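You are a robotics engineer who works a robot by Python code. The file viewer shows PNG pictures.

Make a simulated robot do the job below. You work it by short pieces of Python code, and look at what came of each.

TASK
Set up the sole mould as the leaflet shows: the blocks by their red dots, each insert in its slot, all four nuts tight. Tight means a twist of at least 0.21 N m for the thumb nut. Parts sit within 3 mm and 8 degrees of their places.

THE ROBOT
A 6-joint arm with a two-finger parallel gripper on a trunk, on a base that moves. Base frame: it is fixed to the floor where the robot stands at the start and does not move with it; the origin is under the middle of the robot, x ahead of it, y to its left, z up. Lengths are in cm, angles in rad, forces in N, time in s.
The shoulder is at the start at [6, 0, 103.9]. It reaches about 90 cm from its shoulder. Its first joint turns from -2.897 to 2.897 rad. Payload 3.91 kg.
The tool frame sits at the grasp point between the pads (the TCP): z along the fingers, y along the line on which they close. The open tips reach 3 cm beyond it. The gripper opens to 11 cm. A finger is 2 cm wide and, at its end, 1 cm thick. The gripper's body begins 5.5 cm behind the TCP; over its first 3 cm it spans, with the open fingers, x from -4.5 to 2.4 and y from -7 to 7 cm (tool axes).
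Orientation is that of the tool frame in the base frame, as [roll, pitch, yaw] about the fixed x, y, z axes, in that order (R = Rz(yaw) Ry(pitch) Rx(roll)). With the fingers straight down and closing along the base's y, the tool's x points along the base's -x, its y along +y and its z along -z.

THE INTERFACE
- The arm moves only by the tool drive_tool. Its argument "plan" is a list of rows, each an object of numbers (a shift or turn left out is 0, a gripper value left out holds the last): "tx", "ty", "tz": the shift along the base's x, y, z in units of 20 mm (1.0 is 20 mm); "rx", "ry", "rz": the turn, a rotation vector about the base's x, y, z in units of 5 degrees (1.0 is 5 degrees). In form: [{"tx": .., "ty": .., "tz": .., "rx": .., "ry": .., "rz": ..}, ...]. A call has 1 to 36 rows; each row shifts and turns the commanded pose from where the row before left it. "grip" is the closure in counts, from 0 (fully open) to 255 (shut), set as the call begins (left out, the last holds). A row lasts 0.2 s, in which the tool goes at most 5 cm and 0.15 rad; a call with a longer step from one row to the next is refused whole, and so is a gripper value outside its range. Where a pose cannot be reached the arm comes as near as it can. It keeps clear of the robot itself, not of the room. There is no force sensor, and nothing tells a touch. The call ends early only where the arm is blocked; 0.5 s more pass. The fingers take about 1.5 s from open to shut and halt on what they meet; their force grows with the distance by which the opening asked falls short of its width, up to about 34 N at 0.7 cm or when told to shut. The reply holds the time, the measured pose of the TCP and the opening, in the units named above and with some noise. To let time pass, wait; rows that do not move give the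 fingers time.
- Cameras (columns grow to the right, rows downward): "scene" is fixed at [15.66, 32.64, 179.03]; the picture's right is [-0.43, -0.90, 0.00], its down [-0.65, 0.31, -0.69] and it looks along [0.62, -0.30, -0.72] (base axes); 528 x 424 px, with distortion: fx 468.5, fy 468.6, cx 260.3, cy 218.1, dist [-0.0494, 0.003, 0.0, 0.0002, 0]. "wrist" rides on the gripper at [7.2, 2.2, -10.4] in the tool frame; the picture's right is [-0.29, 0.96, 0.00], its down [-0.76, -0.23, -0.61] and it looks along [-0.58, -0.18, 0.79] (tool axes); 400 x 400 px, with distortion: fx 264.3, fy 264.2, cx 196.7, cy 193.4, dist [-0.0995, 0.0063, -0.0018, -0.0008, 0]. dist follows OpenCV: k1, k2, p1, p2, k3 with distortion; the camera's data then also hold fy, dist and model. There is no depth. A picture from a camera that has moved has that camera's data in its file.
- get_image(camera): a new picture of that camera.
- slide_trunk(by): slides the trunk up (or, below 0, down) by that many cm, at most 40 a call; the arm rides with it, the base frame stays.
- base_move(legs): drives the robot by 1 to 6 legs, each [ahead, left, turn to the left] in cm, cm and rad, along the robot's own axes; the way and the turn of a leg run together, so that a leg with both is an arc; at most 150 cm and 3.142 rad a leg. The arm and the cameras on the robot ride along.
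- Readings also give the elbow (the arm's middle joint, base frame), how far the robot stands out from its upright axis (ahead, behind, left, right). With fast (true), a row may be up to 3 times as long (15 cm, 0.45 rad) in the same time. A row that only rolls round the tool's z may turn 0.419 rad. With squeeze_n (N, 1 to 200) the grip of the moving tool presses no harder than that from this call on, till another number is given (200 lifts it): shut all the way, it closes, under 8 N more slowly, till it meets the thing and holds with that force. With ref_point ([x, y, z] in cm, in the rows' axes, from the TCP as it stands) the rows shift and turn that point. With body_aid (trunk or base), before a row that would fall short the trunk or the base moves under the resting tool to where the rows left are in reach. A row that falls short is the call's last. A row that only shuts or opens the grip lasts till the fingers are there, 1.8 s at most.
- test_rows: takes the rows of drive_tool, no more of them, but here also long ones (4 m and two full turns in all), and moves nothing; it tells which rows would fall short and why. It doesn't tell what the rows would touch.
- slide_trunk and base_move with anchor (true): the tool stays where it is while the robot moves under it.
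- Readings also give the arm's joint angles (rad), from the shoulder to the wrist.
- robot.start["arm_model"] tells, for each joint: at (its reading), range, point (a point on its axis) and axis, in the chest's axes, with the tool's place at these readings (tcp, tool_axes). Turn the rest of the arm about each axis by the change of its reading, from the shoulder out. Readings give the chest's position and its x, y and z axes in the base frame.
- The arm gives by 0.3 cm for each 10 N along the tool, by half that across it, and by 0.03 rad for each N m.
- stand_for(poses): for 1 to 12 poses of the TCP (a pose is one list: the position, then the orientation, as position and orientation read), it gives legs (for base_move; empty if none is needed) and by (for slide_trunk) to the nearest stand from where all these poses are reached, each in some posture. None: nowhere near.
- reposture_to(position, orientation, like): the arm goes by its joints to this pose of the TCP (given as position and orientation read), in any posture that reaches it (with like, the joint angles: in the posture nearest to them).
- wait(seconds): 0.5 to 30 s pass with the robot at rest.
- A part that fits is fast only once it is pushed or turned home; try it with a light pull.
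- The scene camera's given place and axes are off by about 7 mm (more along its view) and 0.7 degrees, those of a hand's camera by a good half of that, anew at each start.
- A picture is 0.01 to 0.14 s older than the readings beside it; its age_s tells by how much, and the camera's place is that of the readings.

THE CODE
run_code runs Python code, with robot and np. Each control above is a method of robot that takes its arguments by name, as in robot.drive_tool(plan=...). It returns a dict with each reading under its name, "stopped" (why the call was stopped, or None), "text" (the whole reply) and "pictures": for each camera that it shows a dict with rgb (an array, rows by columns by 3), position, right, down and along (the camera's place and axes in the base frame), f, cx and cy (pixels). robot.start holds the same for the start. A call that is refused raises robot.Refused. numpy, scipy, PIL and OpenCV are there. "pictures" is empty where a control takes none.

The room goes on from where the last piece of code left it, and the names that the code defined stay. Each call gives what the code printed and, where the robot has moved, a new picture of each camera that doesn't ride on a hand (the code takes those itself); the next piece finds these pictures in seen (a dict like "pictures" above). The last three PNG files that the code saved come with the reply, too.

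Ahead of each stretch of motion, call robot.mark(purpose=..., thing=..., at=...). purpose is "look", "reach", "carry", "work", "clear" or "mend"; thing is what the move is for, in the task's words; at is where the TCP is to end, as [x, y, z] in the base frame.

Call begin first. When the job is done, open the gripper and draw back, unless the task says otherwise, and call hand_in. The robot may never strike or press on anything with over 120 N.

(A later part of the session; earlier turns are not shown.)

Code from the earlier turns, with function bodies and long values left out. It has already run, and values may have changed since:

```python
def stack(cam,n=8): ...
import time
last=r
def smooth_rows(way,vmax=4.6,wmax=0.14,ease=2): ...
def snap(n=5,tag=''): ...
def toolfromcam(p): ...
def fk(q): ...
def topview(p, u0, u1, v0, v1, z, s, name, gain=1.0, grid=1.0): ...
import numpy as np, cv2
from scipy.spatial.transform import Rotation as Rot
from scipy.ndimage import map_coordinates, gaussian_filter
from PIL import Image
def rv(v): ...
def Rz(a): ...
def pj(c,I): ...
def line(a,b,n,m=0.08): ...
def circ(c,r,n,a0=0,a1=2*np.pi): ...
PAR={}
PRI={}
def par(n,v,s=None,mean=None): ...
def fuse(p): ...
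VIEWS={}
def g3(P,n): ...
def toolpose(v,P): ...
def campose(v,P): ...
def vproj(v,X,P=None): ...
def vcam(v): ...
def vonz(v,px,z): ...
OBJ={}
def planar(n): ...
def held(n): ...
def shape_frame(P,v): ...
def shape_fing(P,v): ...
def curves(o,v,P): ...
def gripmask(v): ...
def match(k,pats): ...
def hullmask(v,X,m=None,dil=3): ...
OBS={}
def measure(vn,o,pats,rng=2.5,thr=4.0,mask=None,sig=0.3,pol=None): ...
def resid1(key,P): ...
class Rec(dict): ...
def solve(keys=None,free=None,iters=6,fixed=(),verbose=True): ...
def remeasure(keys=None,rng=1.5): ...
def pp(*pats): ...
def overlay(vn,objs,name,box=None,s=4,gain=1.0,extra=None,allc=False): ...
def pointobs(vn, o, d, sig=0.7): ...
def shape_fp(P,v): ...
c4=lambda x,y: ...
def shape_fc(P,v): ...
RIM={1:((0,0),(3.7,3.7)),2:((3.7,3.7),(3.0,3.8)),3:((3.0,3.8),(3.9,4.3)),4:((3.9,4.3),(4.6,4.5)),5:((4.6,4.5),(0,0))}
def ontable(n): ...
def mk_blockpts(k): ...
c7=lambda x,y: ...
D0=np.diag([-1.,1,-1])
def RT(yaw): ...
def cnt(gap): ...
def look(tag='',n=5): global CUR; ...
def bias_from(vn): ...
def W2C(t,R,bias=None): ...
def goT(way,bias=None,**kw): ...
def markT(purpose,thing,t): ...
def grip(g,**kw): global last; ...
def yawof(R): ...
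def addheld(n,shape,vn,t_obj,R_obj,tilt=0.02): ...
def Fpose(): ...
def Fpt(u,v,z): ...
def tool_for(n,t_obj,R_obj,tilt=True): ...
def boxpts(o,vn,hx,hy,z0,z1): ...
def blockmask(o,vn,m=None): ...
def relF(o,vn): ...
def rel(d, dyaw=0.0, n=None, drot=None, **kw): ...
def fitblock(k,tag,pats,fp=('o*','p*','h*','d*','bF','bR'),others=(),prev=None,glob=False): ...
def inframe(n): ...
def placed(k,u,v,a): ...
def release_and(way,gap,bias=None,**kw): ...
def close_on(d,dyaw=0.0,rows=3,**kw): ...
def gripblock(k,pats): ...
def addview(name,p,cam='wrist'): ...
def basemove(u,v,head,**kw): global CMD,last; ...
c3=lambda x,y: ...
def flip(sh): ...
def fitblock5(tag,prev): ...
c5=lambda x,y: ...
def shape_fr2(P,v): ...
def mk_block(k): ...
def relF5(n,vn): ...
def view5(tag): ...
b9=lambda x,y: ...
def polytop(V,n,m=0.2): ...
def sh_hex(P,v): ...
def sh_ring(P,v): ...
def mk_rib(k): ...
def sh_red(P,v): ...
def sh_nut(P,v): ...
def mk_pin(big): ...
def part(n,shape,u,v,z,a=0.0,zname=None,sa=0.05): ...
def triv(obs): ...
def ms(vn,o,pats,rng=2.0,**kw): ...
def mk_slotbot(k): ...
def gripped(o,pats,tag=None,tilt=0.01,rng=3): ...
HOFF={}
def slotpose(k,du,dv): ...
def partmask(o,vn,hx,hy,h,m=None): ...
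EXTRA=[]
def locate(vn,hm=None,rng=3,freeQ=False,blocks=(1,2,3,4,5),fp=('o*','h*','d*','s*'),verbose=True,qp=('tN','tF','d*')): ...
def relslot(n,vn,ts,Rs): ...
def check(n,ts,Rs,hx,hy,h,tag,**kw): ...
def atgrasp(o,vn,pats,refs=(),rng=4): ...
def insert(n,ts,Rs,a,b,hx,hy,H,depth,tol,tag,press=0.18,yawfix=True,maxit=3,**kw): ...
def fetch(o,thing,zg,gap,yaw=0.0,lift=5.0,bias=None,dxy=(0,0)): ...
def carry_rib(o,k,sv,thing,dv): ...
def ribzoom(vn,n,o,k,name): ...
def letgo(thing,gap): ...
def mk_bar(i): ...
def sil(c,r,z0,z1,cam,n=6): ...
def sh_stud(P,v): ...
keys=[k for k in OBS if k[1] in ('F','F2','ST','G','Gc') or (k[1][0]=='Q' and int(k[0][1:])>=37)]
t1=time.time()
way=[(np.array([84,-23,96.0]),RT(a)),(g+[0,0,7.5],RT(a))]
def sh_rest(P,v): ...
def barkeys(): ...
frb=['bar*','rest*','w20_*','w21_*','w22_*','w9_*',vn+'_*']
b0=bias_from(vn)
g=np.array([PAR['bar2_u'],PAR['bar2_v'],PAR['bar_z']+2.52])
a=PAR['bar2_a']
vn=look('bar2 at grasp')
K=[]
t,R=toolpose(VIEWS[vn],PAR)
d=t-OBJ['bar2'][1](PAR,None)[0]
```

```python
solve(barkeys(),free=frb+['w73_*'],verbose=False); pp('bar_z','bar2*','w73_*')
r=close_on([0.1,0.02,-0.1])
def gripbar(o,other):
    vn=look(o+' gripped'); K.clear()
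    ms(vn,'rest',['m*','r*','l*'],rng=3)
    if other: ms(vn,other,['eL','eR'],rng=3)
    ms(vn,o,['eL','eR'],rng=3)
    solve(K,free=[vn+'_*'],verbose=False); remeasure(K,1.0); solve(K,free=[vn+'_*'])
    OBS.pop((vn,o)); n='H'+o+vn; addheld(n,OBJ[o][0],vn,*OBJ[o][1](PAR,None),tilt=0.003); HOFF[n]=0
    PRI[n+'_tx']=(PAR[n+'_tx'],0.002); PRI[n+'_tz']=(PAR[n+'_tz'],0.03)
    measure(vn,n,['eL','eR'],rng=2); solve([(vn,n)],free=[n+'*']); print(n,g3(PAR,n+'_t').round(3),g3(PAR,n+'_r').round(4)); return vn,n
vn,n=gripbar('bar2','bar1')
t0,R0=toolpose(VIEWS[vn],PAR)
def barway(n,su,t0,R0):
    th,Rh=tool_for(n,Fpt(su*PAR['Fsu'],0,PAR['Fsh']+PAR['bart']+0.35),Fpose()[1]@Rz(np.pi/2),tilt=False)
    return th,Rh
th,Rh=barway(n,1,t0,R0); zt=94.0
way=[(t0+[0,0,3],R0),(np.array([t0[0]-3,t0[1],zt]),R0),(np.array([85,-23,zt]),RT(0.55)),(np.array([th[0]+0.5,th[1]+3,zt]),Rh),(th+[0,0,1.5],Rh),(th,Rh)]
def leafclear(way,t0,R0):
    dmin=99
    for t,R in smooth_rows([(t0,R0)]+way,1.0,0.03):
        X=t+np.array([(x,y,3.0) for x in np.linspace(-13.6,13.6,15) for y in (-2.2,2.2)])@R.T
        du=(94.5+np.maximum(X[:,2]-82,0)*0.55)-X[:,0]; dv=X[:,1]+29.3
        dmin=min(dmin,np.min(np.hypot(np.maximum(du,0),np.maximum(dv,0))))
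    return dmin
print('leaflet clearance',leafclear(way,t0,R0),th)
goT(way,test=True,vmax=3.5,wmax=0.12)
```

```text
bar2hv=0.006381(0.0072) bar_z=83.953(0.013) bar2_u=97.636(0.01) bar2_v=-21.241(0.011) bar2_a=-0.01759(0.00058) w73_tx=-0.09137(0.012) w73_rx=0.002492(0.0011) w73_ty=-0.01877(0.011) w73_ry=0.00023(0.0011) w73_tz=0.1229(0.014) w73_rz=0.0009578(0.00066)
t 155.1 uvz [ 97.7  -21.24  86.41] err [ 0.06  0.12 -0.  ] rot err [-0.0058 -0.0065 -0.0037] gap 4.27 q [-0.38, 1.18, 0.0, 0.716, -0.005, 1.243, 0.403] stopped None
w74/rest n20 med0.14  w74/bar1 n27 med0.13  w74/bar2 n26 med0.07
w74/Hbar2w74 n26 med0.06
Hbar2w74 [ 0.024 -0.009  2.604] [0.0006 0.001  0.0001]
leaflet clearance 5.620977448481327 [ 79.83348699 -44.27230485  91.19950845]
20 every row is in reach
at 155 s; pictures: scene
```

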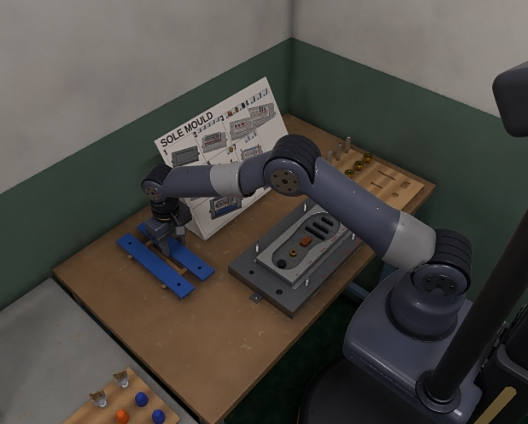

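```python
BIAS=[np.array([0.05,0.02,0.0]),rv([-0.002,-0.002,-0.001])]
markT('carry','rear clamp bar',th-[0,0,1.0])
goT(way,vmax=3.5,wmax=0.12)
def barcheck(n,su,tag,rng=3):
    vn=look(tag)
    n2=n.split('w')[0]+vn; addheld(n2,OBJ[n][0],vn,*OBJ[n][1](PAR,VIEWS[vn]),tilt=0.01); HOFF[n2]=0
    PRI[n2+'_tx']=(PAR[n2+'_tx'],0.001); PRI[n2+'_tz']=(PAR[n2+'_tz'],0.03)
    measure(vn,n2,['eL','eR'],rng=2.5); solve([(vn,n2)],free=[n2+'*'],verbose=False); remeasure([(vn,n2)],1.0); solve([(vn,n2)],free=[n2+'*'])
    locate(vn,partmask(n2,vn,13.6,2.2,0.75),rng=rng)
    t,R=OBJ[n2][1](PAR,VIEWS[vn]); tf,Rf=Fpose(); out=[]
    for s in (1,-1):
        h=Rf.T@(t+R@np.array([s*PAR['barh'],0,-PAR['bart']])-tf); out.append(h-[su*PAR['Fsu'],np.sign(h[1])*PAR['Fsv'],0])
    print('in hand',g3(PAR,n2+'_t').round(3),g3(PAR,n2+'_r').round(4),'holes vs studs L,R',np.round(out,3).tolist(),'vis-cmd',bias_from(vn)[0].round(3),Rot.from_matrix(bias_from(vn)[1]).as_rotvec().round(4))
    return vn,n2,np.array(out)
vn,n2,hh=barcheck(n,1,'bar2 hover')
overlay(vn,[n2,'F2','Q2','Q3','Q4'],'a.png',s=4)
```

```text
t 159.5 uvz [ 79.87 -44.19  91.27] err [0.08 0.1  0.07] rot err [ 0.004  -0.0096 -0.0041] gap 4.27 q [-0.009, 0.581, 0.0, 1.705, 0.009, 0.85, -1.56] stopped None
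w75/Hbar2w75 n26 med0.08
w75/Q3 n4 med0.44  w75/Q4 n10 med0.06
in hand [ 0.024 -0.008  2.611] [0.0025 0.0037 0.0004] holes vs studs L,R [[0.098, 0.014, 2.819], [0.008, 0.045, 2.775]] vis-cmd [0.084 0.032 0.059] [ 0.0039 -0.0088 -0.0058]
at 160 s; pictures: scene, a.png
```

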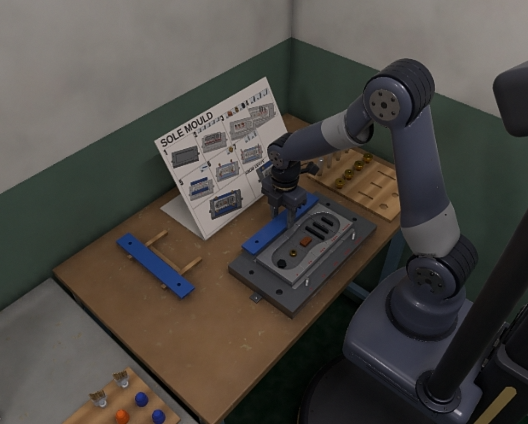

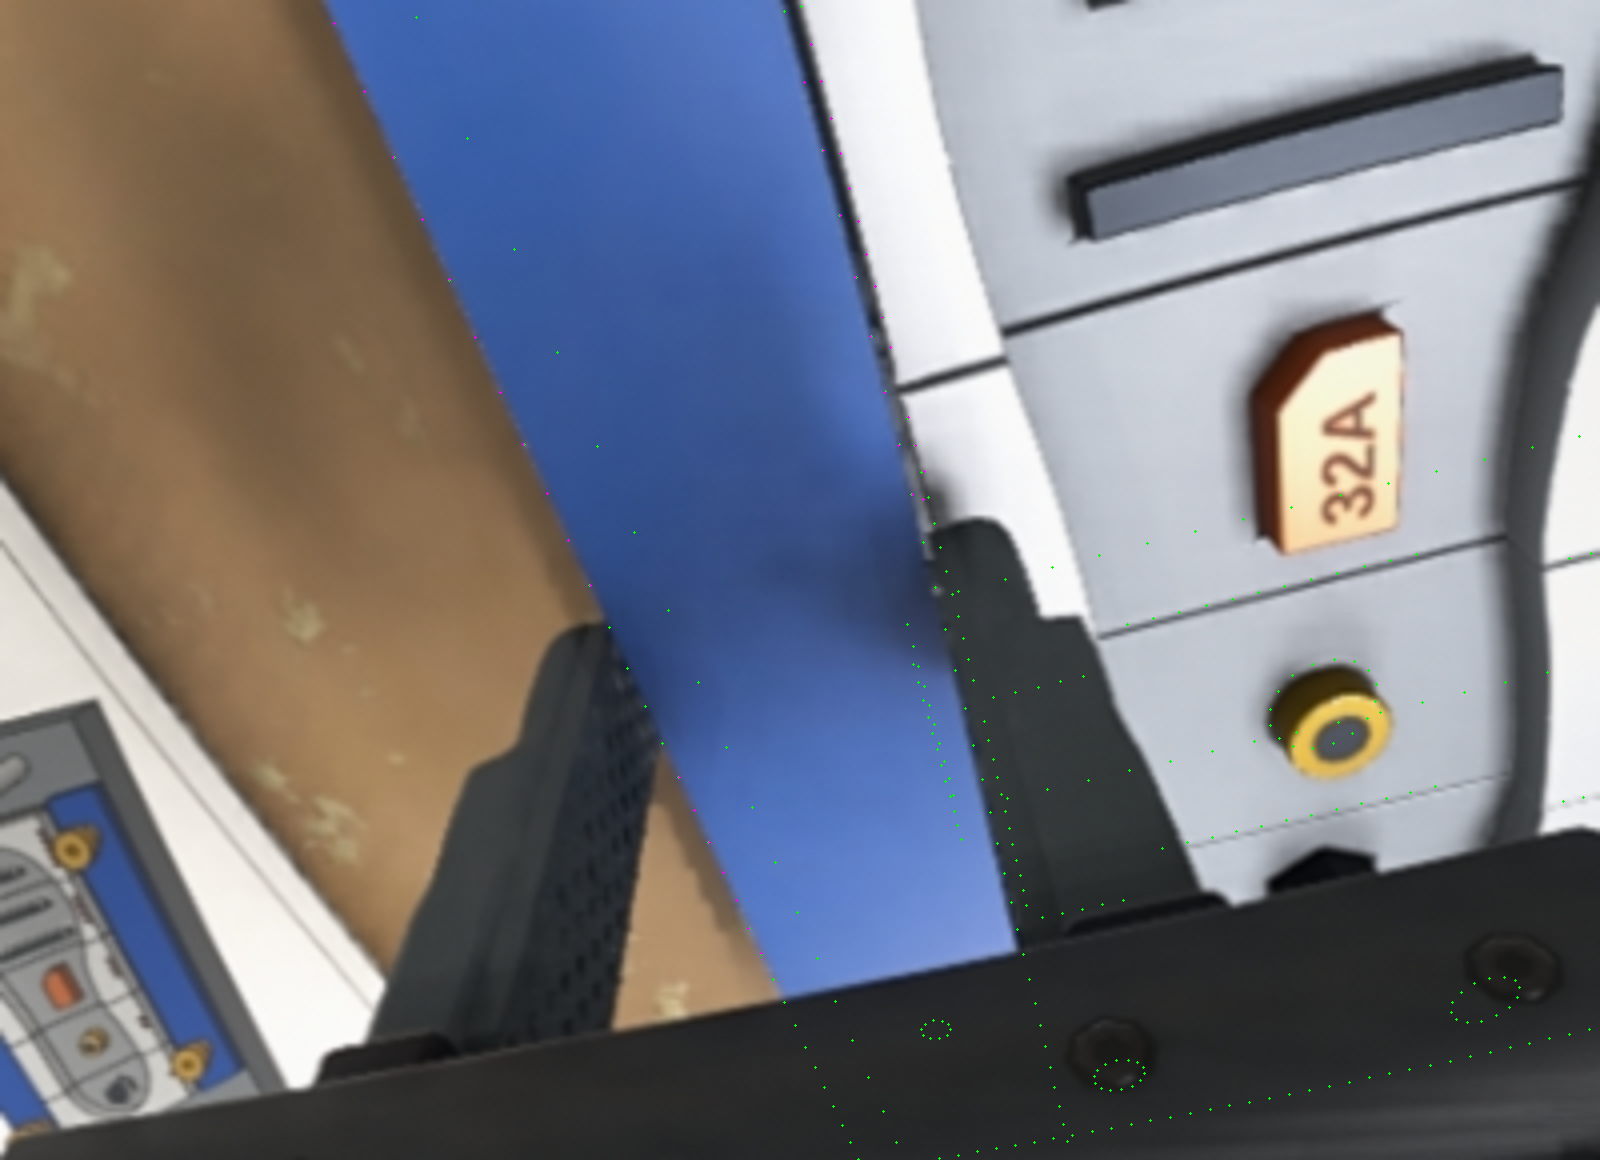

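```python
def sh_seam(P,v):
    C={}
    for k in range(1,5):
        vv=(P['Q%d_v'%k]+P['Q%d_v'%(k+1)])/2; aa=(P['Q%d_a'%k]+P['Q%d_a'%(k+1)])/2; z=P['Bhc']-P['Fd']; zt=P['Bh']-P['Fd']
        rn,rf=RIM[k][1]
        C['c%d'%k]=line((-rn+0.9,vv-(rn-0.9)*aa,z),(rf-0.9,vv+(rf-0.9)*aa,z),14,0.0)
        C['n%d'%k]=line((-5.6,vv-5.6*aa,zt),(-rn-0.25,vv-rn*aa,zt),4,0.0); C['f%d'%k]=line((rf+0.25,vv+rf*aa,zt),(5.6,vv+5.6*aa,zt),4,0.0)
    return C
OBJ['SE']=(sh_seam,planar('F'))
def measure_ridge(vn,o,pats,rng=2.5,thr=8,mask=None,sig=0.5,pol=None):
    v=VIEWS[vn]; C=curves(o,v,PAR); m=gripmask(v) if mask is None else gripmask(v)|mask; out={}; s=np.arange(-rng-2,rng+2.01,0.25); G=np.mean(v['lin'],0)
    for k,(X,T) in C.items():
        if not match(k,pats): continue
        q=vproj(v,X); t=vproj(v,X+T*0.02)-q; t/=np.linalg.norm(t,axis=1,keepdims=True); n_=np.c_[-t[:,1],t[:,0]]; idx=[];M=[];N=[]
        for i,(x,y) in enumerate(q):
            if not(4<x<395 and 4<y<395) or m[int(round(y)),int(round(x))]: continue
            pr=np.mean([map_coordinates(G,[y+s*n_[i,1]+a*t[i,1],x+s*n_[i,0]+a*t[i,0]],order=3,mode='nearest',prefilter=False) for a in (-1,0,1)],0)
            g=np.minimum(pr[:-16],pr[16:])-pr[8:-8]; g2=(pr[:-16]+pr[16:])/2-pr[8:-8]; j=int(np.argmax(g2))
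            if j in (0,len(g)-1) or g[j]<thr: continue
            d=s[8+j]+0.125*(g2[j-1]-g2[j+1])/(g2[j-1]-2*g2[j]+g2[j+1]); idx.append(i); M.append(q[i]+d*n_[i]); N.append(n_[i])
        if idx: out[k]=(np.array(idx),np.array(M),np.array(N))
    OBS[(vn,o)]=dict(d=out,sig=sig,args=dict(pats=pats,thr=thr,mask=mask,sig=sig,pol=pol)); return sum(len(x[0]) for x in out.values())
_measure=measure
def measure(vn,o,pats,**kw): return measure_ridge(vn,o,pats,**kw) if o=='SE' else _measure(vn,o,pats,**kw)
INS=('hexP','ringP','redP','rib1P','rib2P','rib3P')
_locate=locate
def locate(vn,hm=None,rng=3,freeQ=False,verbose=True,**kw):
    keys=_locate(vn,hm,rng,False,verbose=False,**kw)
    m=hm
    for o,hx,hy,h in EXTRA:
        if o not in INS: m=partmask(o,vn,hx,hy,h,m)
    for o in INS:
        if measure(vn,o,['e*'],rng=2,mask=m,sig=0.6,thr=6): keys.append((vn,o))
        else: OBS.pop((vn,o))
    for o,hx,hy,h in EXTRA: m=partmask(o,vn,hx,hy,h,m)
    if measure(vn,'SE',['*'],rng=2.5,mask=m): keys.append((vn,'SE'))
    else: OBS.pop((vn,'SE'))
    solve(keys,free=[vn+'_*'],verbose=False); remeasure(keys,1.3); solve(keys,free=[vn+'_*'],verbose=verbose); return keys
# refresh the landmarks with the refined frame
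k71=locate('w71'); solve(k71,free=['w71_*','Q*']+[o+'_*' for o in INS]); pp('Q*')
keys=locate(vn,partmask(n2,vn,13.6,2.2,0.75)); pp(vn+'_*')
def holes(n2,su,vn):
    t,R=OBJ[n2][1](PAR,VIEWS[vn]); tf,Rf=Fpose(); out=[]
    for s in (1,-1):
        h=Rf.T@(t+R@np.array([s*PAR['barh'],0,-PAR['bart']])-tf); out.append(h-[su*PAR['Fsu'],np.sign(h[1])*PAR['Fsv'],0])
    return np.array(out)
print(holes(n2,1,vn).round(3))
overlay(vn,[k[1] for k in keys],'a.png',(180,0,400,240),6)
```

```text
w71/F2 n263 med0.15  w71/Q1 n58 med0.30  w71/Q2 n26 med0.21  w71/Q3 n34 med0.17  w71/Q4 n36 med0.24  w71/Q5 n77 med0.27  w71/hexP n27 med0.21  w71/ringP n21 med0.27  w71/redP n13 med0.22  w71/rib1P n17 med0.31  w71/rib2P n25 med0.16  w71/rib3P n32 med0.16  w71/SE n31 med0.19
w71/F2 n263 med0.13  w71/Q1 n58 med0.15  w71/Q2 n26 med0.18  w71/Q3 n34 med0.14  w71/Q4 n36 med0.22  w71/Q5 n77 med0.16  w71/hexP n27 med0.17  w71/ringP n21 med0.40  w71/redP n13 med0.18  w71/rib1P n17 med0.31  w71/rib2P n25 med0.20  w71/rib3P n32 med0.19  w71/SE n31 med0.22
Q1_u=-0.02713(0.0082) Q1_v=10.563(0.0069) Q1_a=0.0004343(0.0013) Q2_u=0.008944(0.0078) Q2_v=5.354(0.014) Q2_a=-0.001582(0.0018) Q3_u=0.02438(0.0075) Q3_v=0.1369(0.014) Q3_a=0.005145(0.0018) Q4_u=0.02335(0.0078) Q4_v=-5.141(0.014) Q4_a=-0.0005776(0.0018) Q5_u=0.04025(0.0081) Q5_v=-10.545(0.0092) Q5_a=-0.001038(0.0015)
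w75/Q3 n4 med0.42  w75/Q4 n11 med0.12  w75/ringP n38 med0.21  w75/redP n29 med0.73  w75/rib1P n34 med0.36  w75/SE n38 med0.10
w75_tx=-0.05825(0.0078) w75_rx=0.0009006(0.0013) w75_ty=-0.07388(0.011) w75_ry=0.0002184(0.0015) w75_tz=-0.02391(0.019) w75_rz=-0.0006852(0.00084)
[[ 0.1   -0.058  2.804]
 [ 0.009 -0.027  2.742]]
at 160 s; pictures: a.png
```

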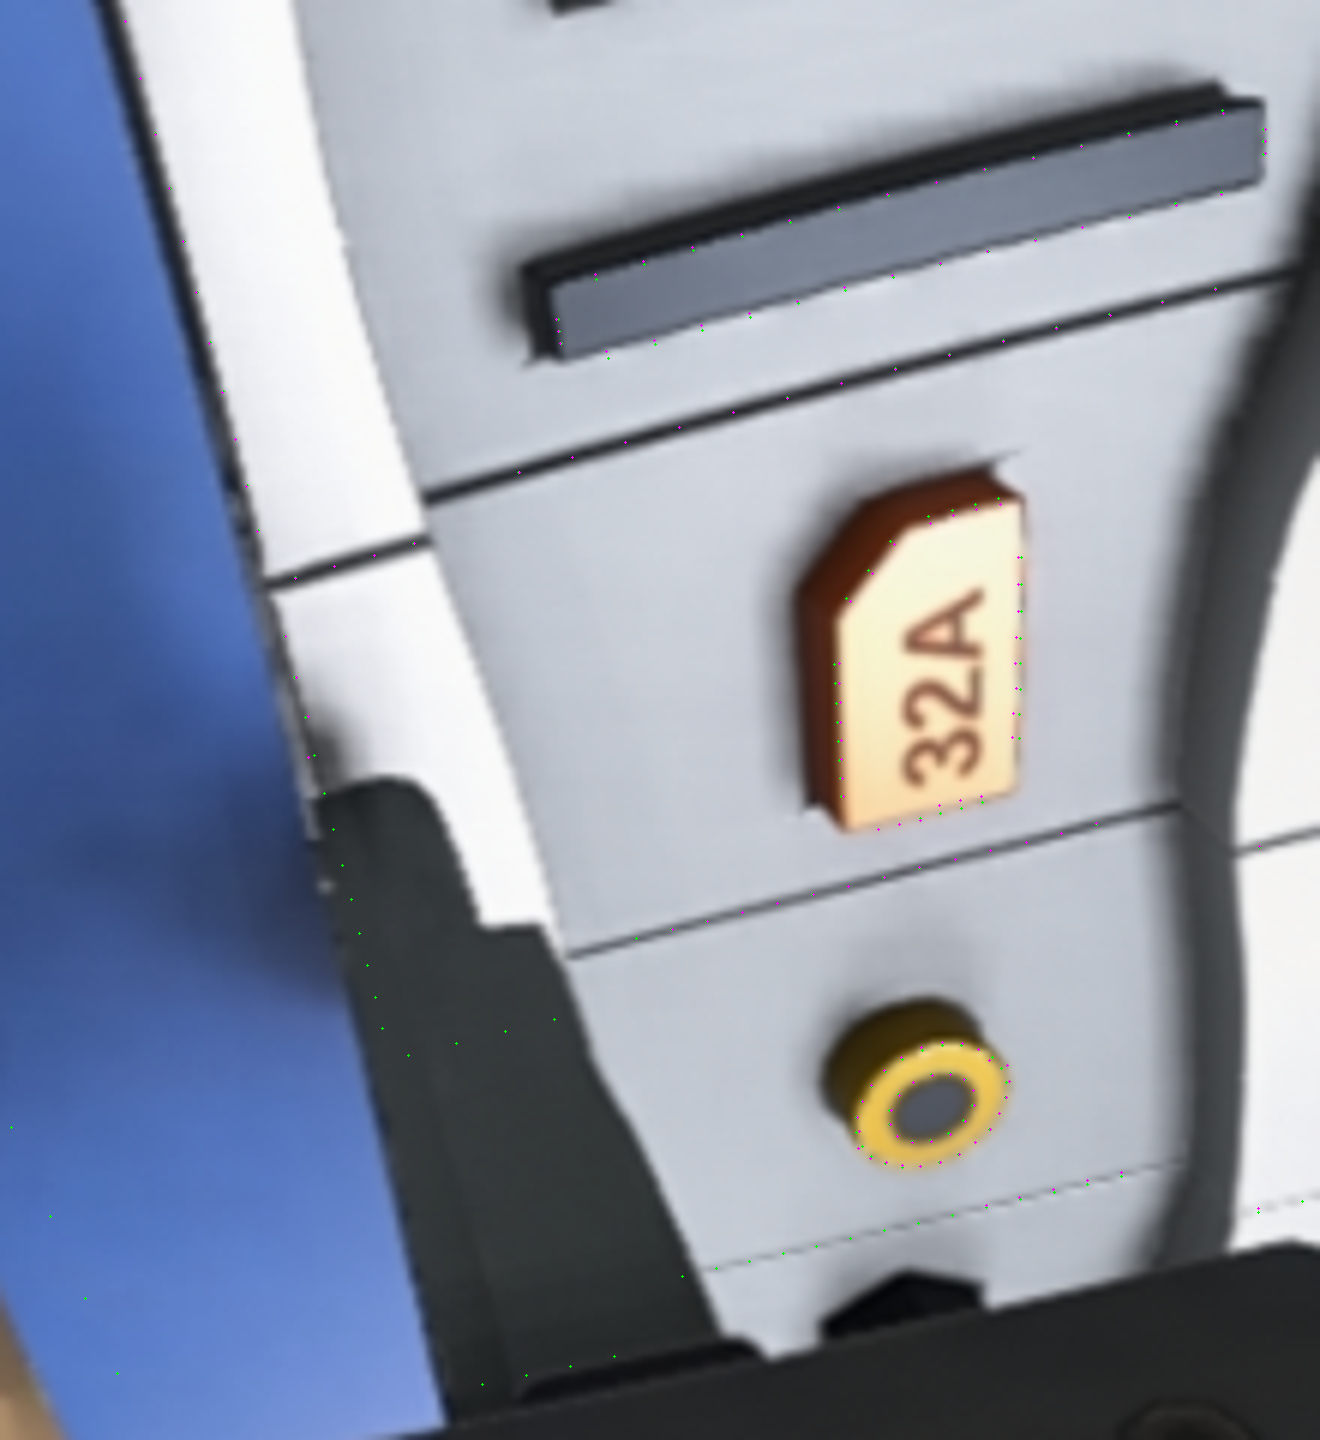

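```python
r=rel([(-0.045,0.04,-0.2,2),(0,0,-0.77,4)],dyaw=0.004)
vn,n2,hh=barcheck(n2,1,'bar2 on studs')
Sb=stack('scene',6); addview('Sb',Sb,'scene')
overlay('Sb',['ST'],'a.png',(230,180,340,270),12,1.7)
```

```text
t 161.1 uvz [ 79.73 -44.3   90.32] err [-0.   -0.04  0.09] rot err [ 0.004  -0.0076 -0.0041] gap 4.27 q [-0.009, 0.599, 0.0, 1.714, 0.007, 0.824, -1.564] stopped None
w76/Hbar2w76 n26 med0.06
w76/Q3 n3 med0.25  w76/Q4 n11 med0.06  w76/ringP n38 med0.24  w76/redP n29 med0.72  w76/rib1P n31 med0.38  w76/SE n35 med0.08
in hand [ 0.024 -0.017  2.627] [0.0067 0.0038 0.001 ] holes vs studs L,R [[-0.056, -0.072, 1.841], [-0.001, -0.041, 1.816]] vis-cmd [ 0.044 -0.091  0.077] [ 0.0031 -0.0078 -0.0032]
at 161 s; pictures: scene, a.png
```

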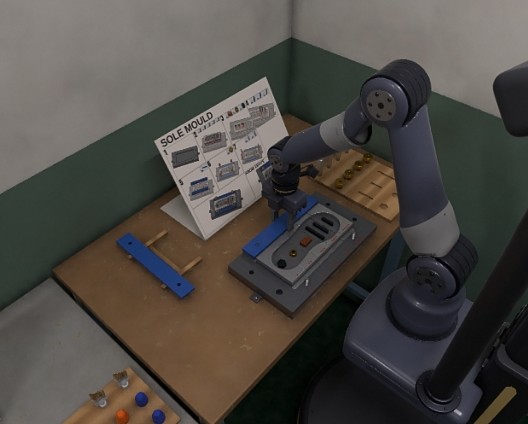

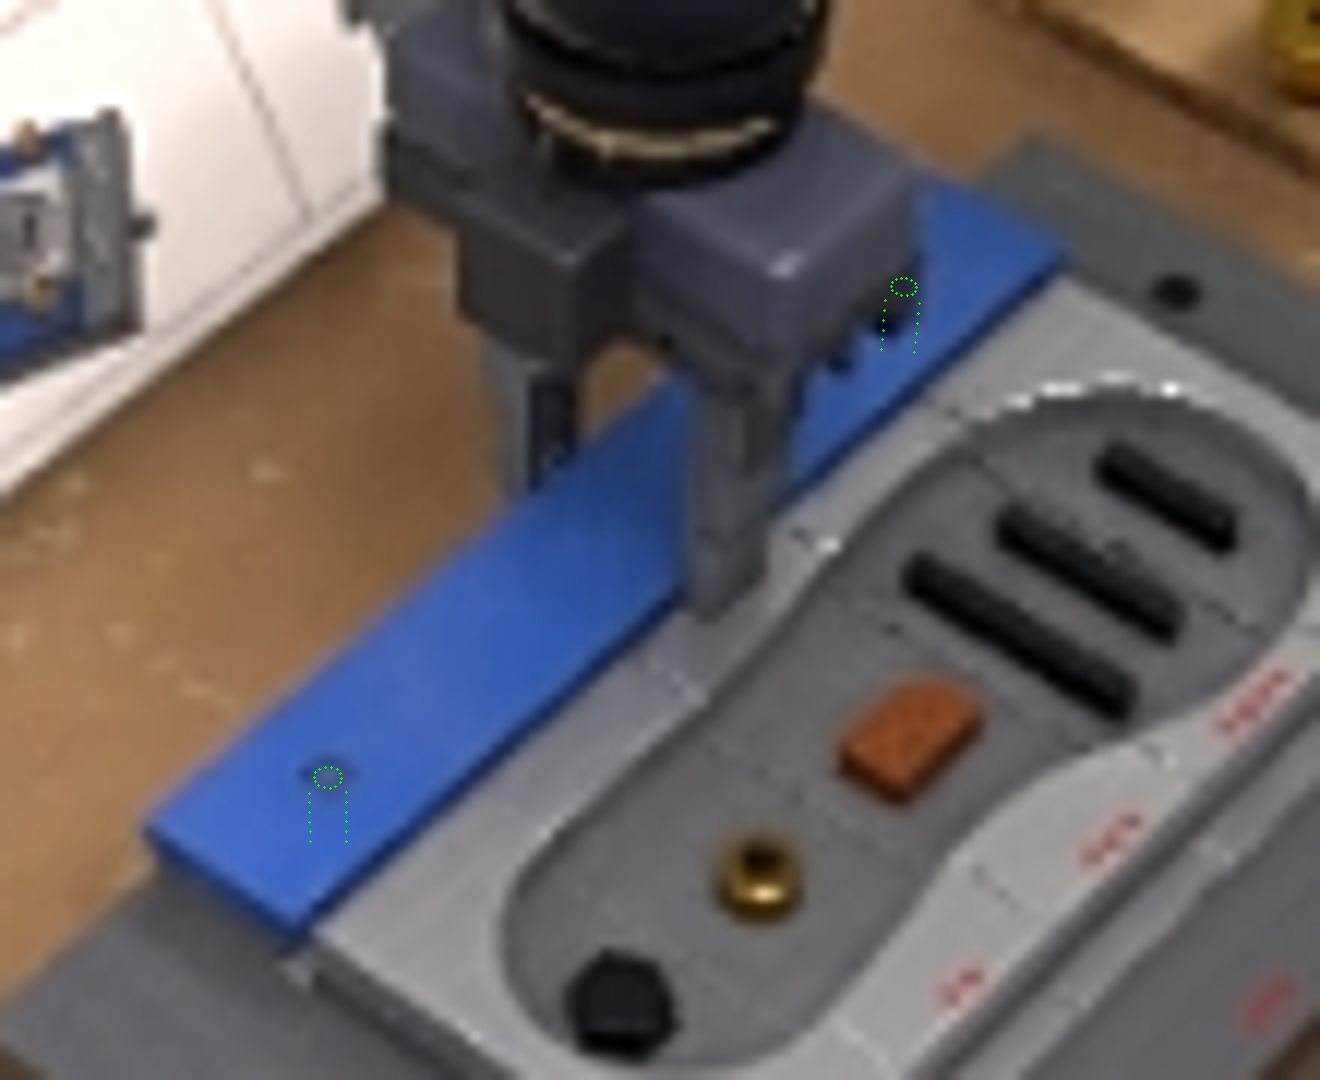

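```python
letgo('rear clamp bar',5.5)
vq=look('bar2 released')
def onframe_bar(n,su):
    par(n+'_u',su*PAR['Fsu'],0.1); par(n+'_v',0,0.05); par(n+'_a',0,0.005); par(n+'_z',PAR['bart'],0.5)
    OBJ[n]=(mk_bar(1),lambda P,v:((lambda t,R:(t+R@np.array([P[n+'_u'],P[n+'_v'],P[n+'_z']]),R@Rz(np.pi/2+P[n+'_a'])))(*OBJ['F'][1](P,v))))
onframe_bar('barF',1); EXTRA.append(('barF',13.6,2.2,0.75))
locate(vq,verbose=False)
Sb=stack('scene',6); addview('Sb2',Sb,'scene')
overlay('Sb2',['barF'],'a.png',(230,180,340,270),10,1.7); overlay(vq,['barF'],'b.png',s=3)
```

```text
t 161.7 uvz [ 79.81 -44.11  90.31] err [0.07 0.14 0.08] rot err [ 0.009  -0.0026 -0.0021] gap 5.45 q [-0.007, 0.602, 0.0, 1.703, 0.016, 0.834, -1.573] stopped None
at 162 s; pictures: scene, a.png, b.png
```

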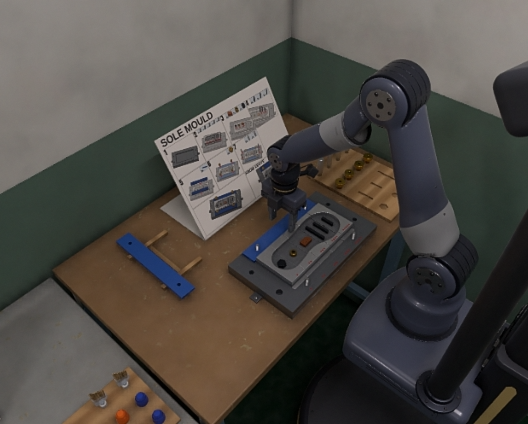

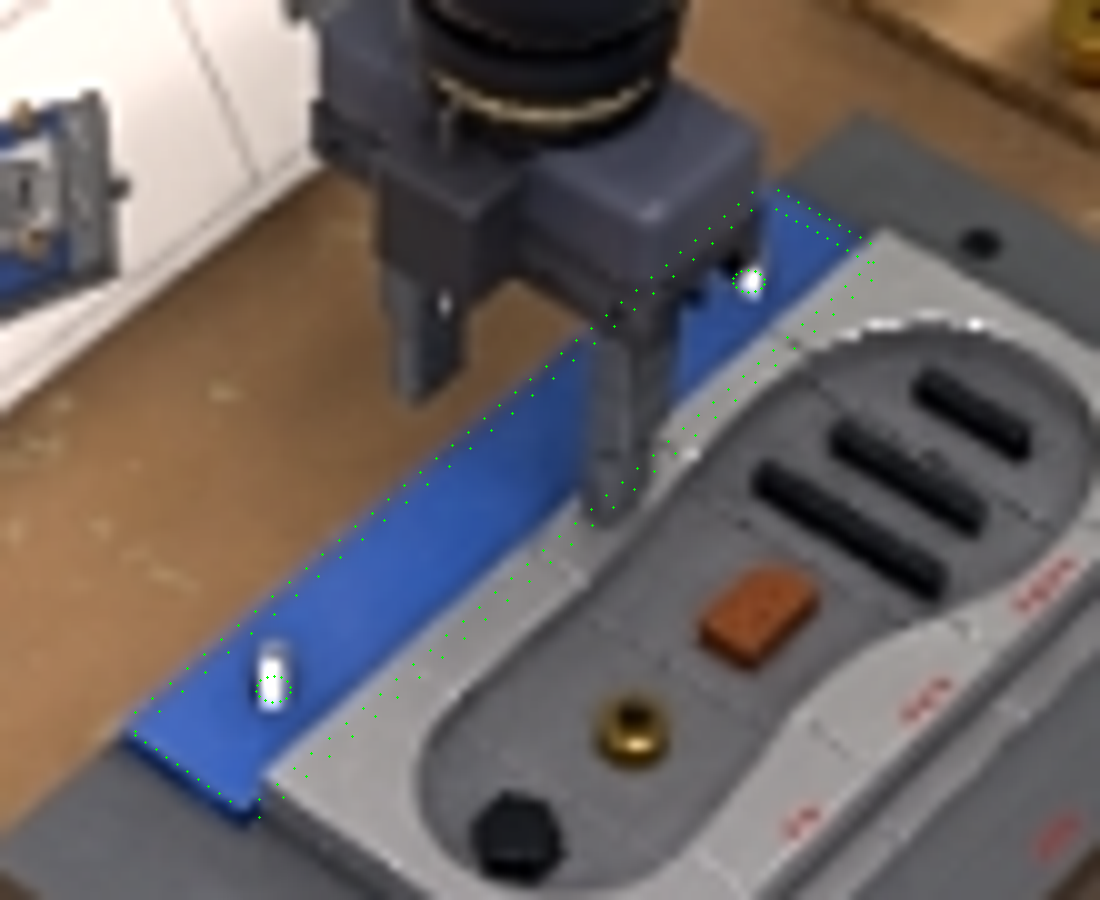

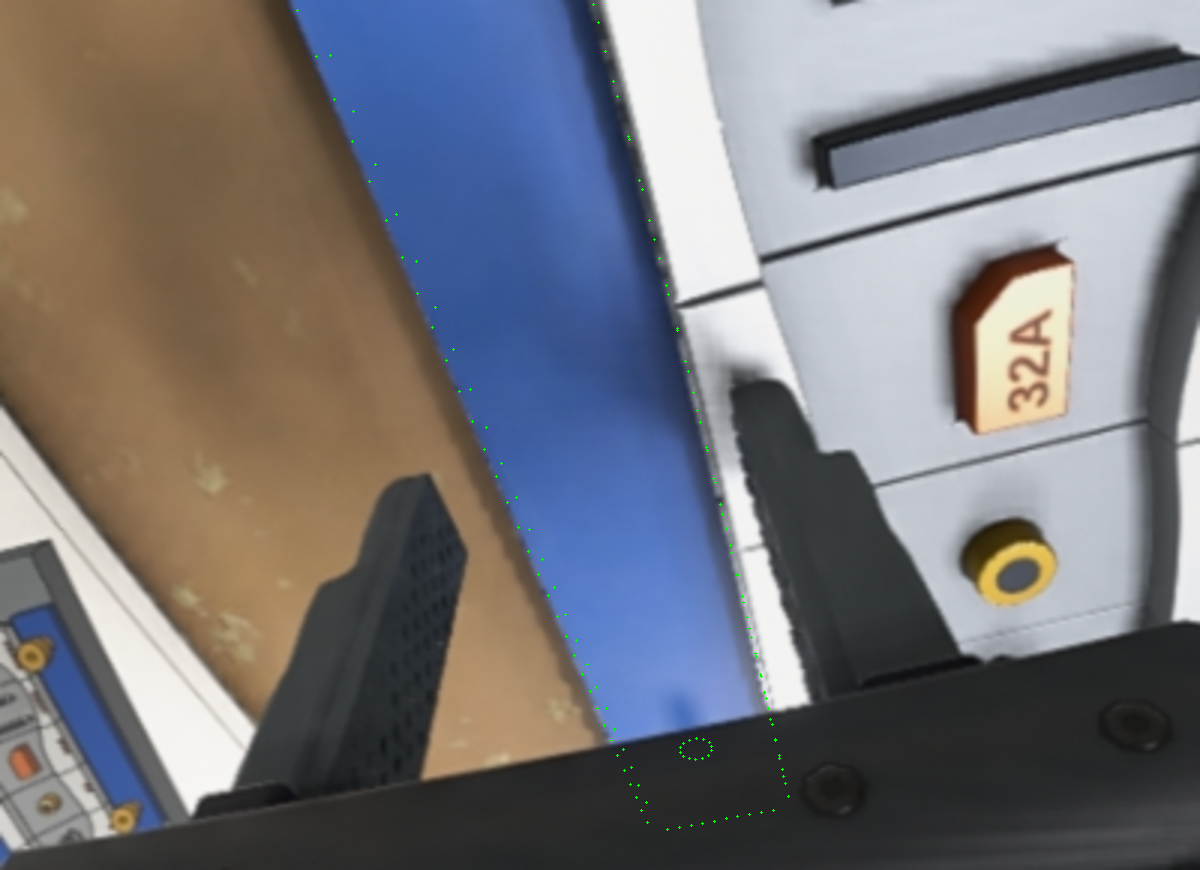

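```python
t0,R0=toolpose(VIEWS[vq],PAR)
g=np.array([PAR['bar1_u'],PAR['bar1_v'],PAR['bar_z']+2.54]); a=PAR['bar1_a']
BIAS_B=[np.array([0.0,0.1,0.06]),rv([-0.003,-0.005,-0.002])]
markT('reach','front clamp bar',g)
way=[(t0+[0,0,2.5],R0),(t0+[1,3,4.0],RT(1.5)),(np.array([90,-20,94.0]),RT(0.2)),(g+[-1,0,5],RT(a)),(g+[0,0,3],RT(a)),(g,RT(a))]
goT(way,bias=BIAS_B,test=True); goT(way,bias=BIAS_B,vmax=4.2)
vn=look('bar1 at grasp'); K=[]
ms(vn,'rest',['m*','r*','l*'],rng=3); ms(vn,'bar1',['eL','eR'],rng=3)
solve(K,free=[vn+'_*'],verbose=False); remeasure(K,1.0); solve(K,free=[vn+'_*']); pp(vn+'_*')
t,R=toolpose(VIEWS[vn],PAR); d=t-OBJ['bar1'][1](PAR,None)[0]; print(d,Rot.from_matrix(R@D0@Rz(-a)).as_rotvec())
overlay(vn,['bar1','rest'],'a.png',s=3)
```

```text
16 every row is in reach
t 166.1 uvz [ 97.84 -14.37  86.62] err [ 0.08 -0.03  0.19] rot err [-0.0047 -0.01   -0.0015] gap 5.45 q [-0.475, 1.279, 0.0, 0.506, -0.003, 1.351, 0.494] stopped None
w78/rest n22 med0.10  w78/bar1 n42 med0.10
w78_tx=-0.08552(0.0059) w78_rx=0.0002923(0.0015) w78_ty=0.03376(0.0052) w78_ry=0.001521(0.0012) w78_tz=0.0227(0.011) w78_rz=-0.0004395(0.00057)
[-0.05882069 -0.13122001  2.68902897] [-0.00063592 -0.00290014  0.00017349]
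at 166 s; pictures: scene, a.png
```

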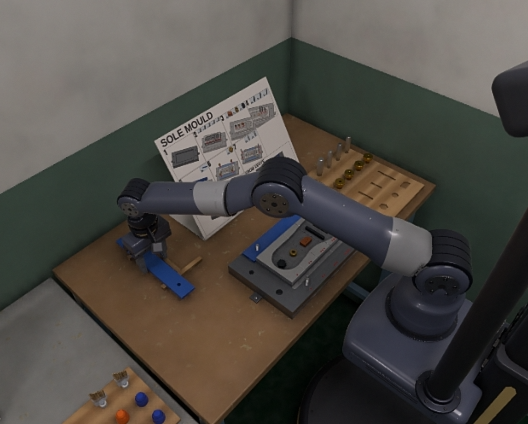

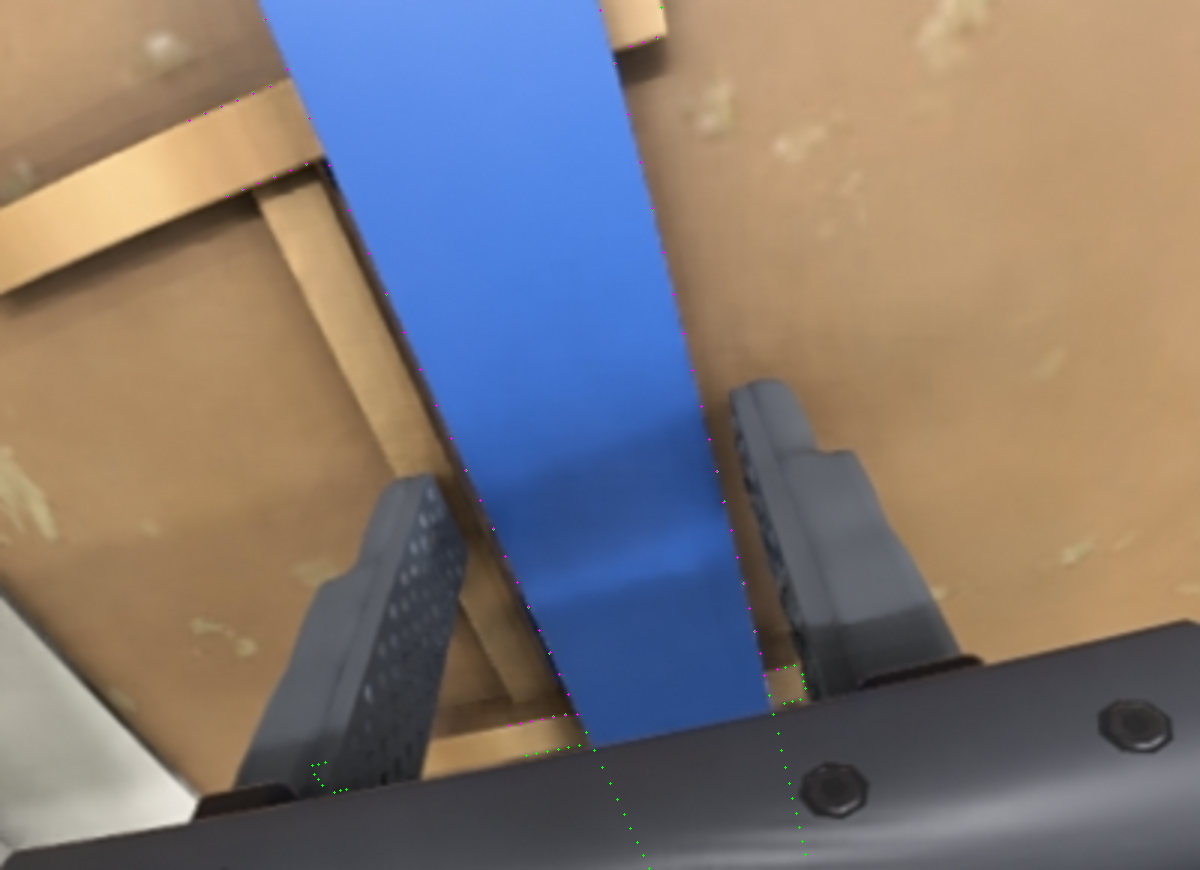

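```python
r=rel([(0.04,0.1,-0.13,1)])
r=grip(255)
vn,n=gripbar('bar1',None)
t0,R0=toolpose(VIEWS[vn],PAR)
th,Rh=barway(n,-1,t0,R0); zt=94.0
way=[(t0+[0,0,3],R0),(np.array([t0[0]-3,t0[1]-0.5,zt]),R0),(np.array([81,-21,zt]),RT(0.55)),(np.array([th[0]+1,th[1]+3,zt]),Rh),(th+[0,0,1.5],Rh),(th,Rh)]
print('leaflet clearance',leafclear(way,t0,R0),th)
goT(way,test=True,vmax=3.8,wmax=0.12)
if last['finger_gap']>4.1 and PAR[n+'_tz']<2.68:
    BIAS=[np.array([0.04,-0.03,0.05]),rv([0.002,-0.005,-0.003])]
    markT('carry','front clamp bar',th-[0,0,1.0])
    goT(way,vmax=3.8,wmax=0.12)
    vn,n2,hh=barcheck(n,-1,'bar1 hover')
    overlay(vn,[n2]+[k[1] for k in OBS if k[0]==vn and k[1]!=n2],'a.png',s=4)
```

```text
t 166.8 uvz [ 97.69 -14.31  86.45] err [-0.11 -0.07  0.15] rot err [-0.0046 -0.008  -0.0015] gap 5.45 q [-0.476, 1.281, 0.0, 0.506, -0.003, 1.349, 0.496] stopped None
t 167.8 uvz [ 97.77 -14.15  86.31] err [-0.03  0.09  0.01] rot err [-0.0066 -0.0079 -0.0015] gap 4.25 q [-0.478, 1.288, 0.0, 0.496, -0.003, 1.356, 0.497] stopped None
w79/rest n22 med0.12  w79/bar1 n27 med0.15
w79/Hbar1w79 n27 med0.13
Hbar1w79 [-0.072 -0.008  2.529] [ 0.0039  0.0011 -0.0009]
leaflet clearance 11.701012672543106 [ 63.62701522 -44.33532169  91.12437684]
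19 every row is in reach
t 172.7 uvz [ 63.61 -44.2   91.18] err [0.02 0.11 0.11] rot err [ 0.004  -0.0056  0.002 ] gap 4.25 q [-0.019, 0.258, 0.0, 2.215, 0.003, 0.667, -1.557] stopped None
w80/Hbar1w80 n27 med0.10
w80/F2 n5 med0.01  w80/Q4 n8 med0.31  w80/redP n29 med0.51  w80/rib1P n20 med0.59  w80/rib2P n25 med0.37  w80/rib3P n4 med0.24  w80/SE n27 med0.25
in hand [-0.072 -0.008  2.549] [ 0.0092  0.0028 -0.0006] holes vs studs L,R [[-0.012, 0.011, 2.756], [0.078, 0.042, 2.793]] vis-cmd [ 0.076 -0.004  0.099] [ 0.0029 -0.0064  0.0012]
at 173 s; pictures: scene, a.png
```

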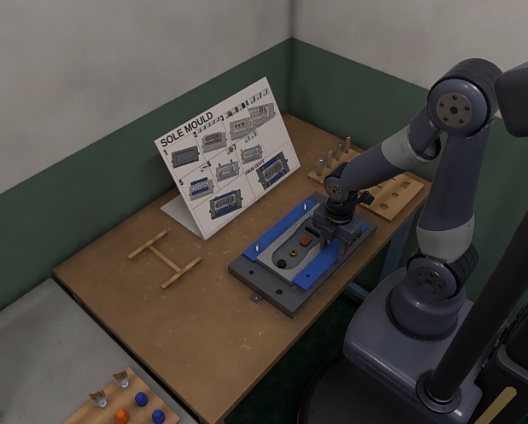

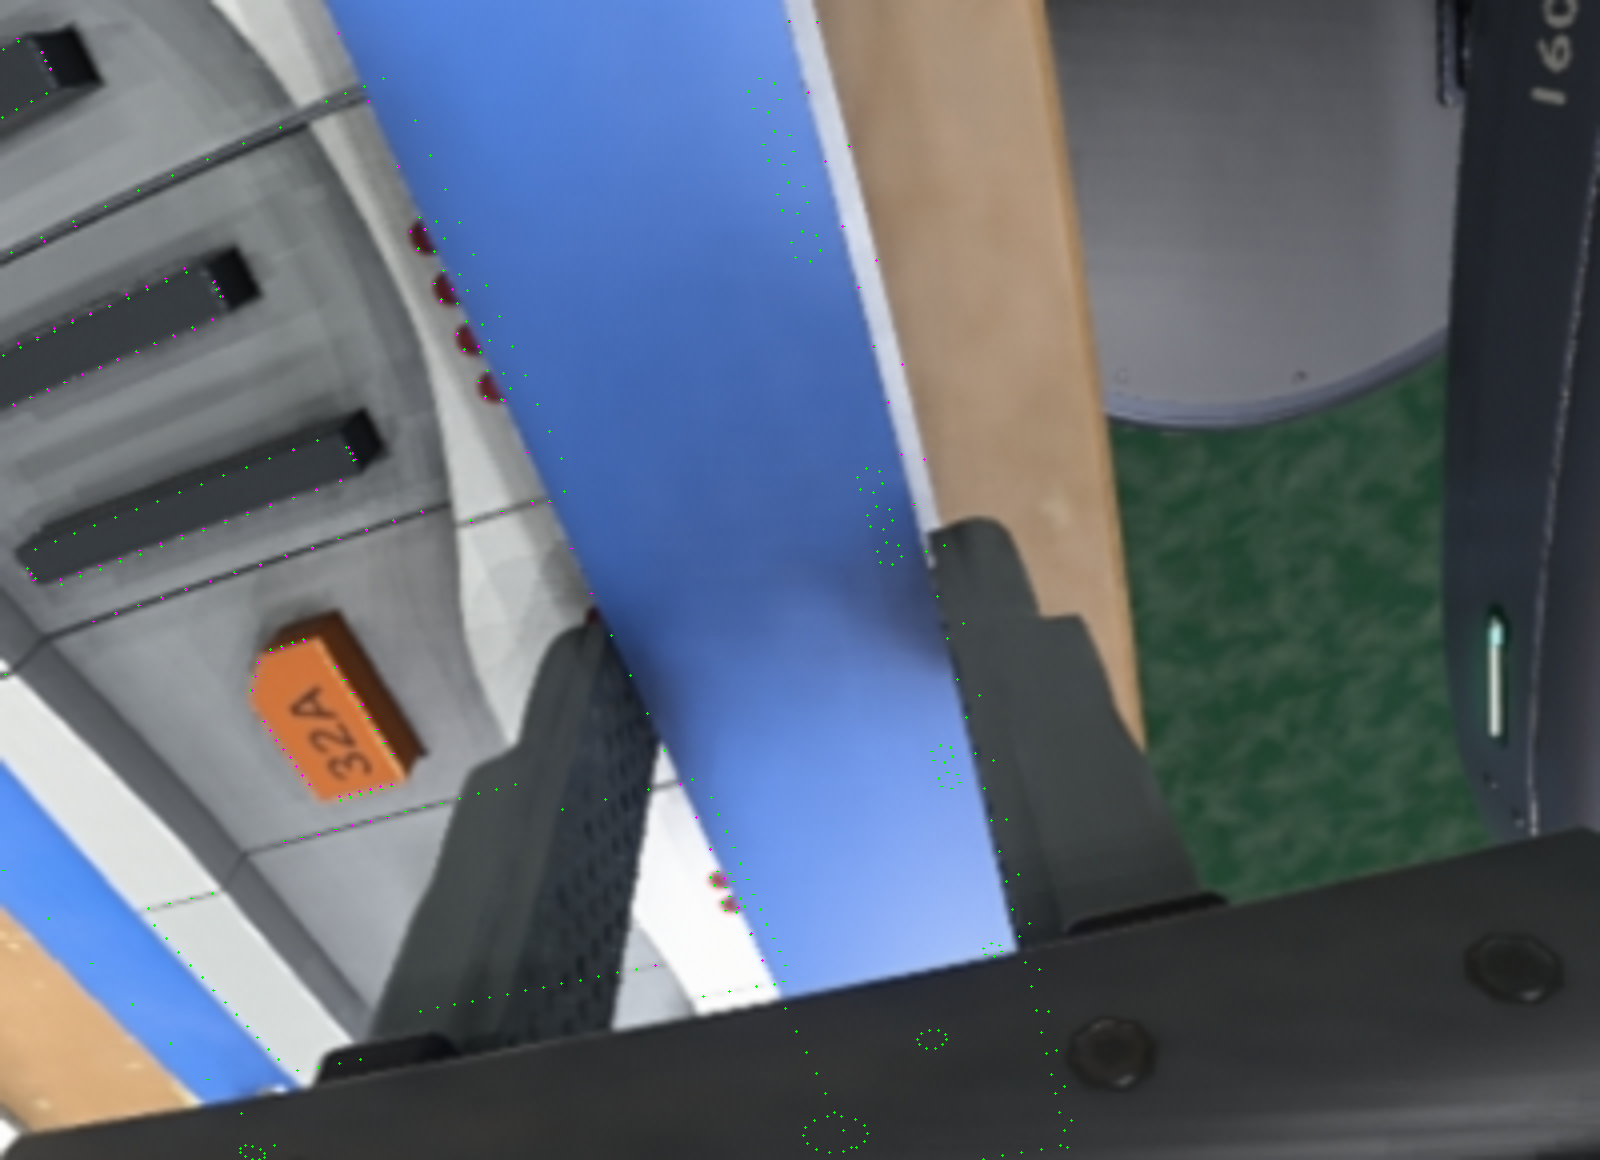

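```python
r=rel([(-0.03,-0.015,-0.2,2),(0,0,-0.7,4)],dyaw=-0.004)
vn,n2,hh=barcheck(n2,-1,'bar1 on studs')
Sb=stack('scene',6); addview('Sb3',Sb,'scene')
overlay('Sb3',['ST'],'a.png',(280,205,380,300),10,1.7)
```

```text
t 174.2 uvz [ 63.6  -44.33  90.2 ] err [ 0.04 -0.01  0.03] rot err [ 0.004  -0.0034  0.006 ] gap 4.25 q [-0.016, 0.291, 0.0, 2.222, 0.003, 0.627, -1.559] stopped None
w81/Hbar1w81 n27 med0.08
w81/F2 n5 med0.18  w81/Q2 n8 med0.08  w81/Q4 n24 med0.26  w81/redP n29 med0.57  w81/rib1P n19 med0.72  w81/rib2P n18 med0.28  w81/SE n24 med0.20
in hand [-0.072 -0.009  2.561] [ 0.0123  0.0043 -0.0012] holes vs studs L,R [[-0.021, -0.087, 1.809], [0.076, -0.055, 1.855]] vis-cmd [ 0.101 -0.089  0.068] [ 0.0039 -0.0065  0.0061]
at 174 s; pictures: scene, a.png
```

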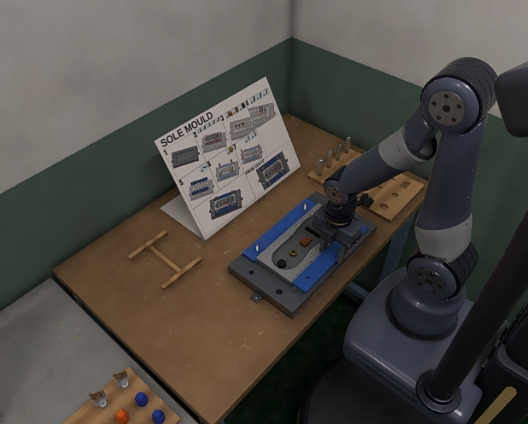

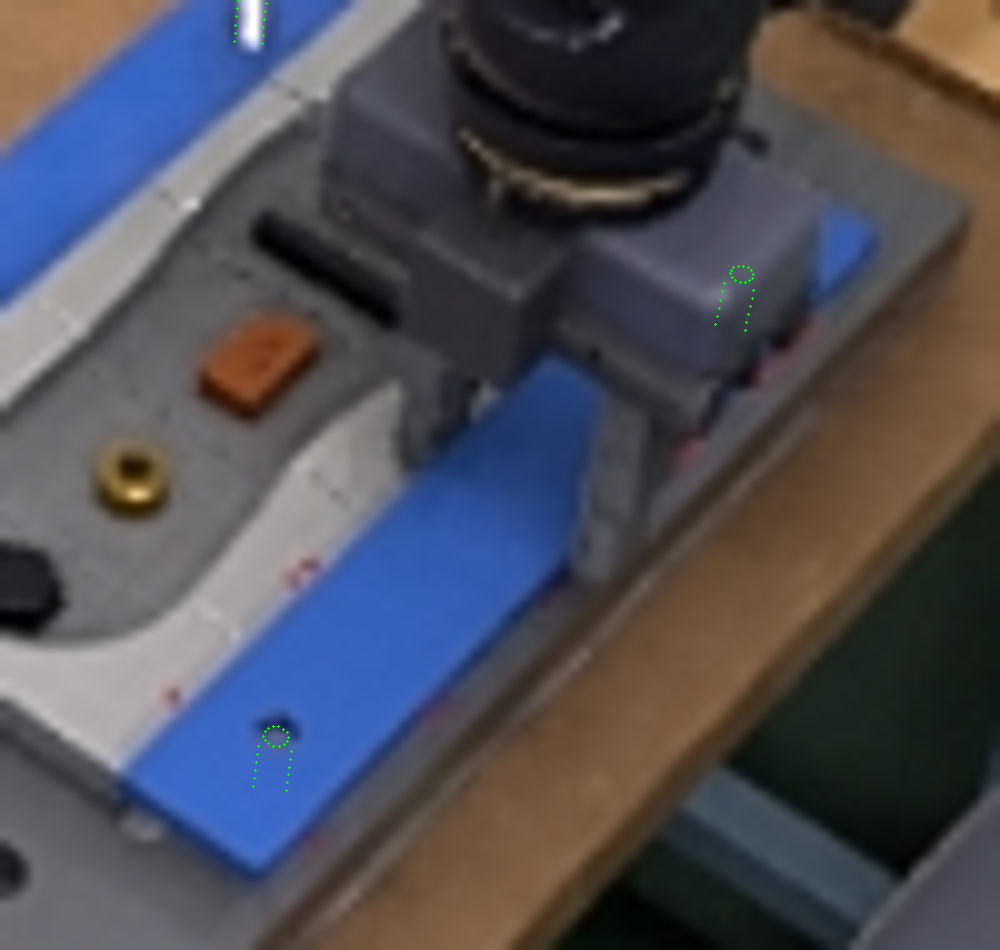

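```python
letgo('front clamp bar',5.2)
vq=look('bar1 released'); onframe_bar('barN',-1); EXTRA.append(('barN',13.6,2.2,0.75)); locate(vq,verbose=False)
overlay(vq,['barN'],'b.png',s=2)
t0,R0=toolpose(VIEWS[vq],PAR)
g=np.array([PAR['nut0_u'],PAR['nut0_v'],PAR['nut_z']+2.25]); a=np.pi/2
BIAS_T=[np.array([0.03,-0.03,0.02]),rv([0.002,-0.004,0.0])]
markT('reach','thumb nut',g)
way=[(t0+[0,0,2.5],R0),(t0+[1.5,-3,4.0],R0),(g+[-1.5,2.5,6.3],RT(a)),(g+[0,0,3.5],RT(a)),(g,RT(a))]
goT(way,bias=BIAS_T,vmax=4.2,grip=cnt(4.4))
vn=look('nut0 at grasp')
d,R=atgrasp('nut0',vn,['e*'],['nut1','nut2','pin0'])
overlay(vn,['nut0','nut1'],'a.png',s=4,gain=1.1)
```

```text
t 174.8 uvz [ 63.56 -44.35  90.2 ] err [-0.   -0.03  0.03] rot err [ 0.003  -0.0066 -0.003 ] gap 5.26 q [-0.016, 0.29, 0.0, 2.224, 0.003, 0.625, -1.552] stopped None
t 178.4 uvz [ 79.1  -70.6   87.66] err [0.02 0.07 0.03] rot err [ 0.009  -0.0014 -0.0032] gap 4.33 q [0.571, 0.791, 0.0, 1.463, 0.005, 0.894, -2.14] stopped None
w83/nut0 n40 med0.41  w83/nut1 n39 med0.42  w83/pin0 n15 med0.34
tool-part [0.07  0.004 2.1  ] yaw 1.5684 part yaw 0.0 vis-cmd [ 0.1   -0.026 -0.13 ]
at 178 s; pictures: scene, b.png, a.png
```

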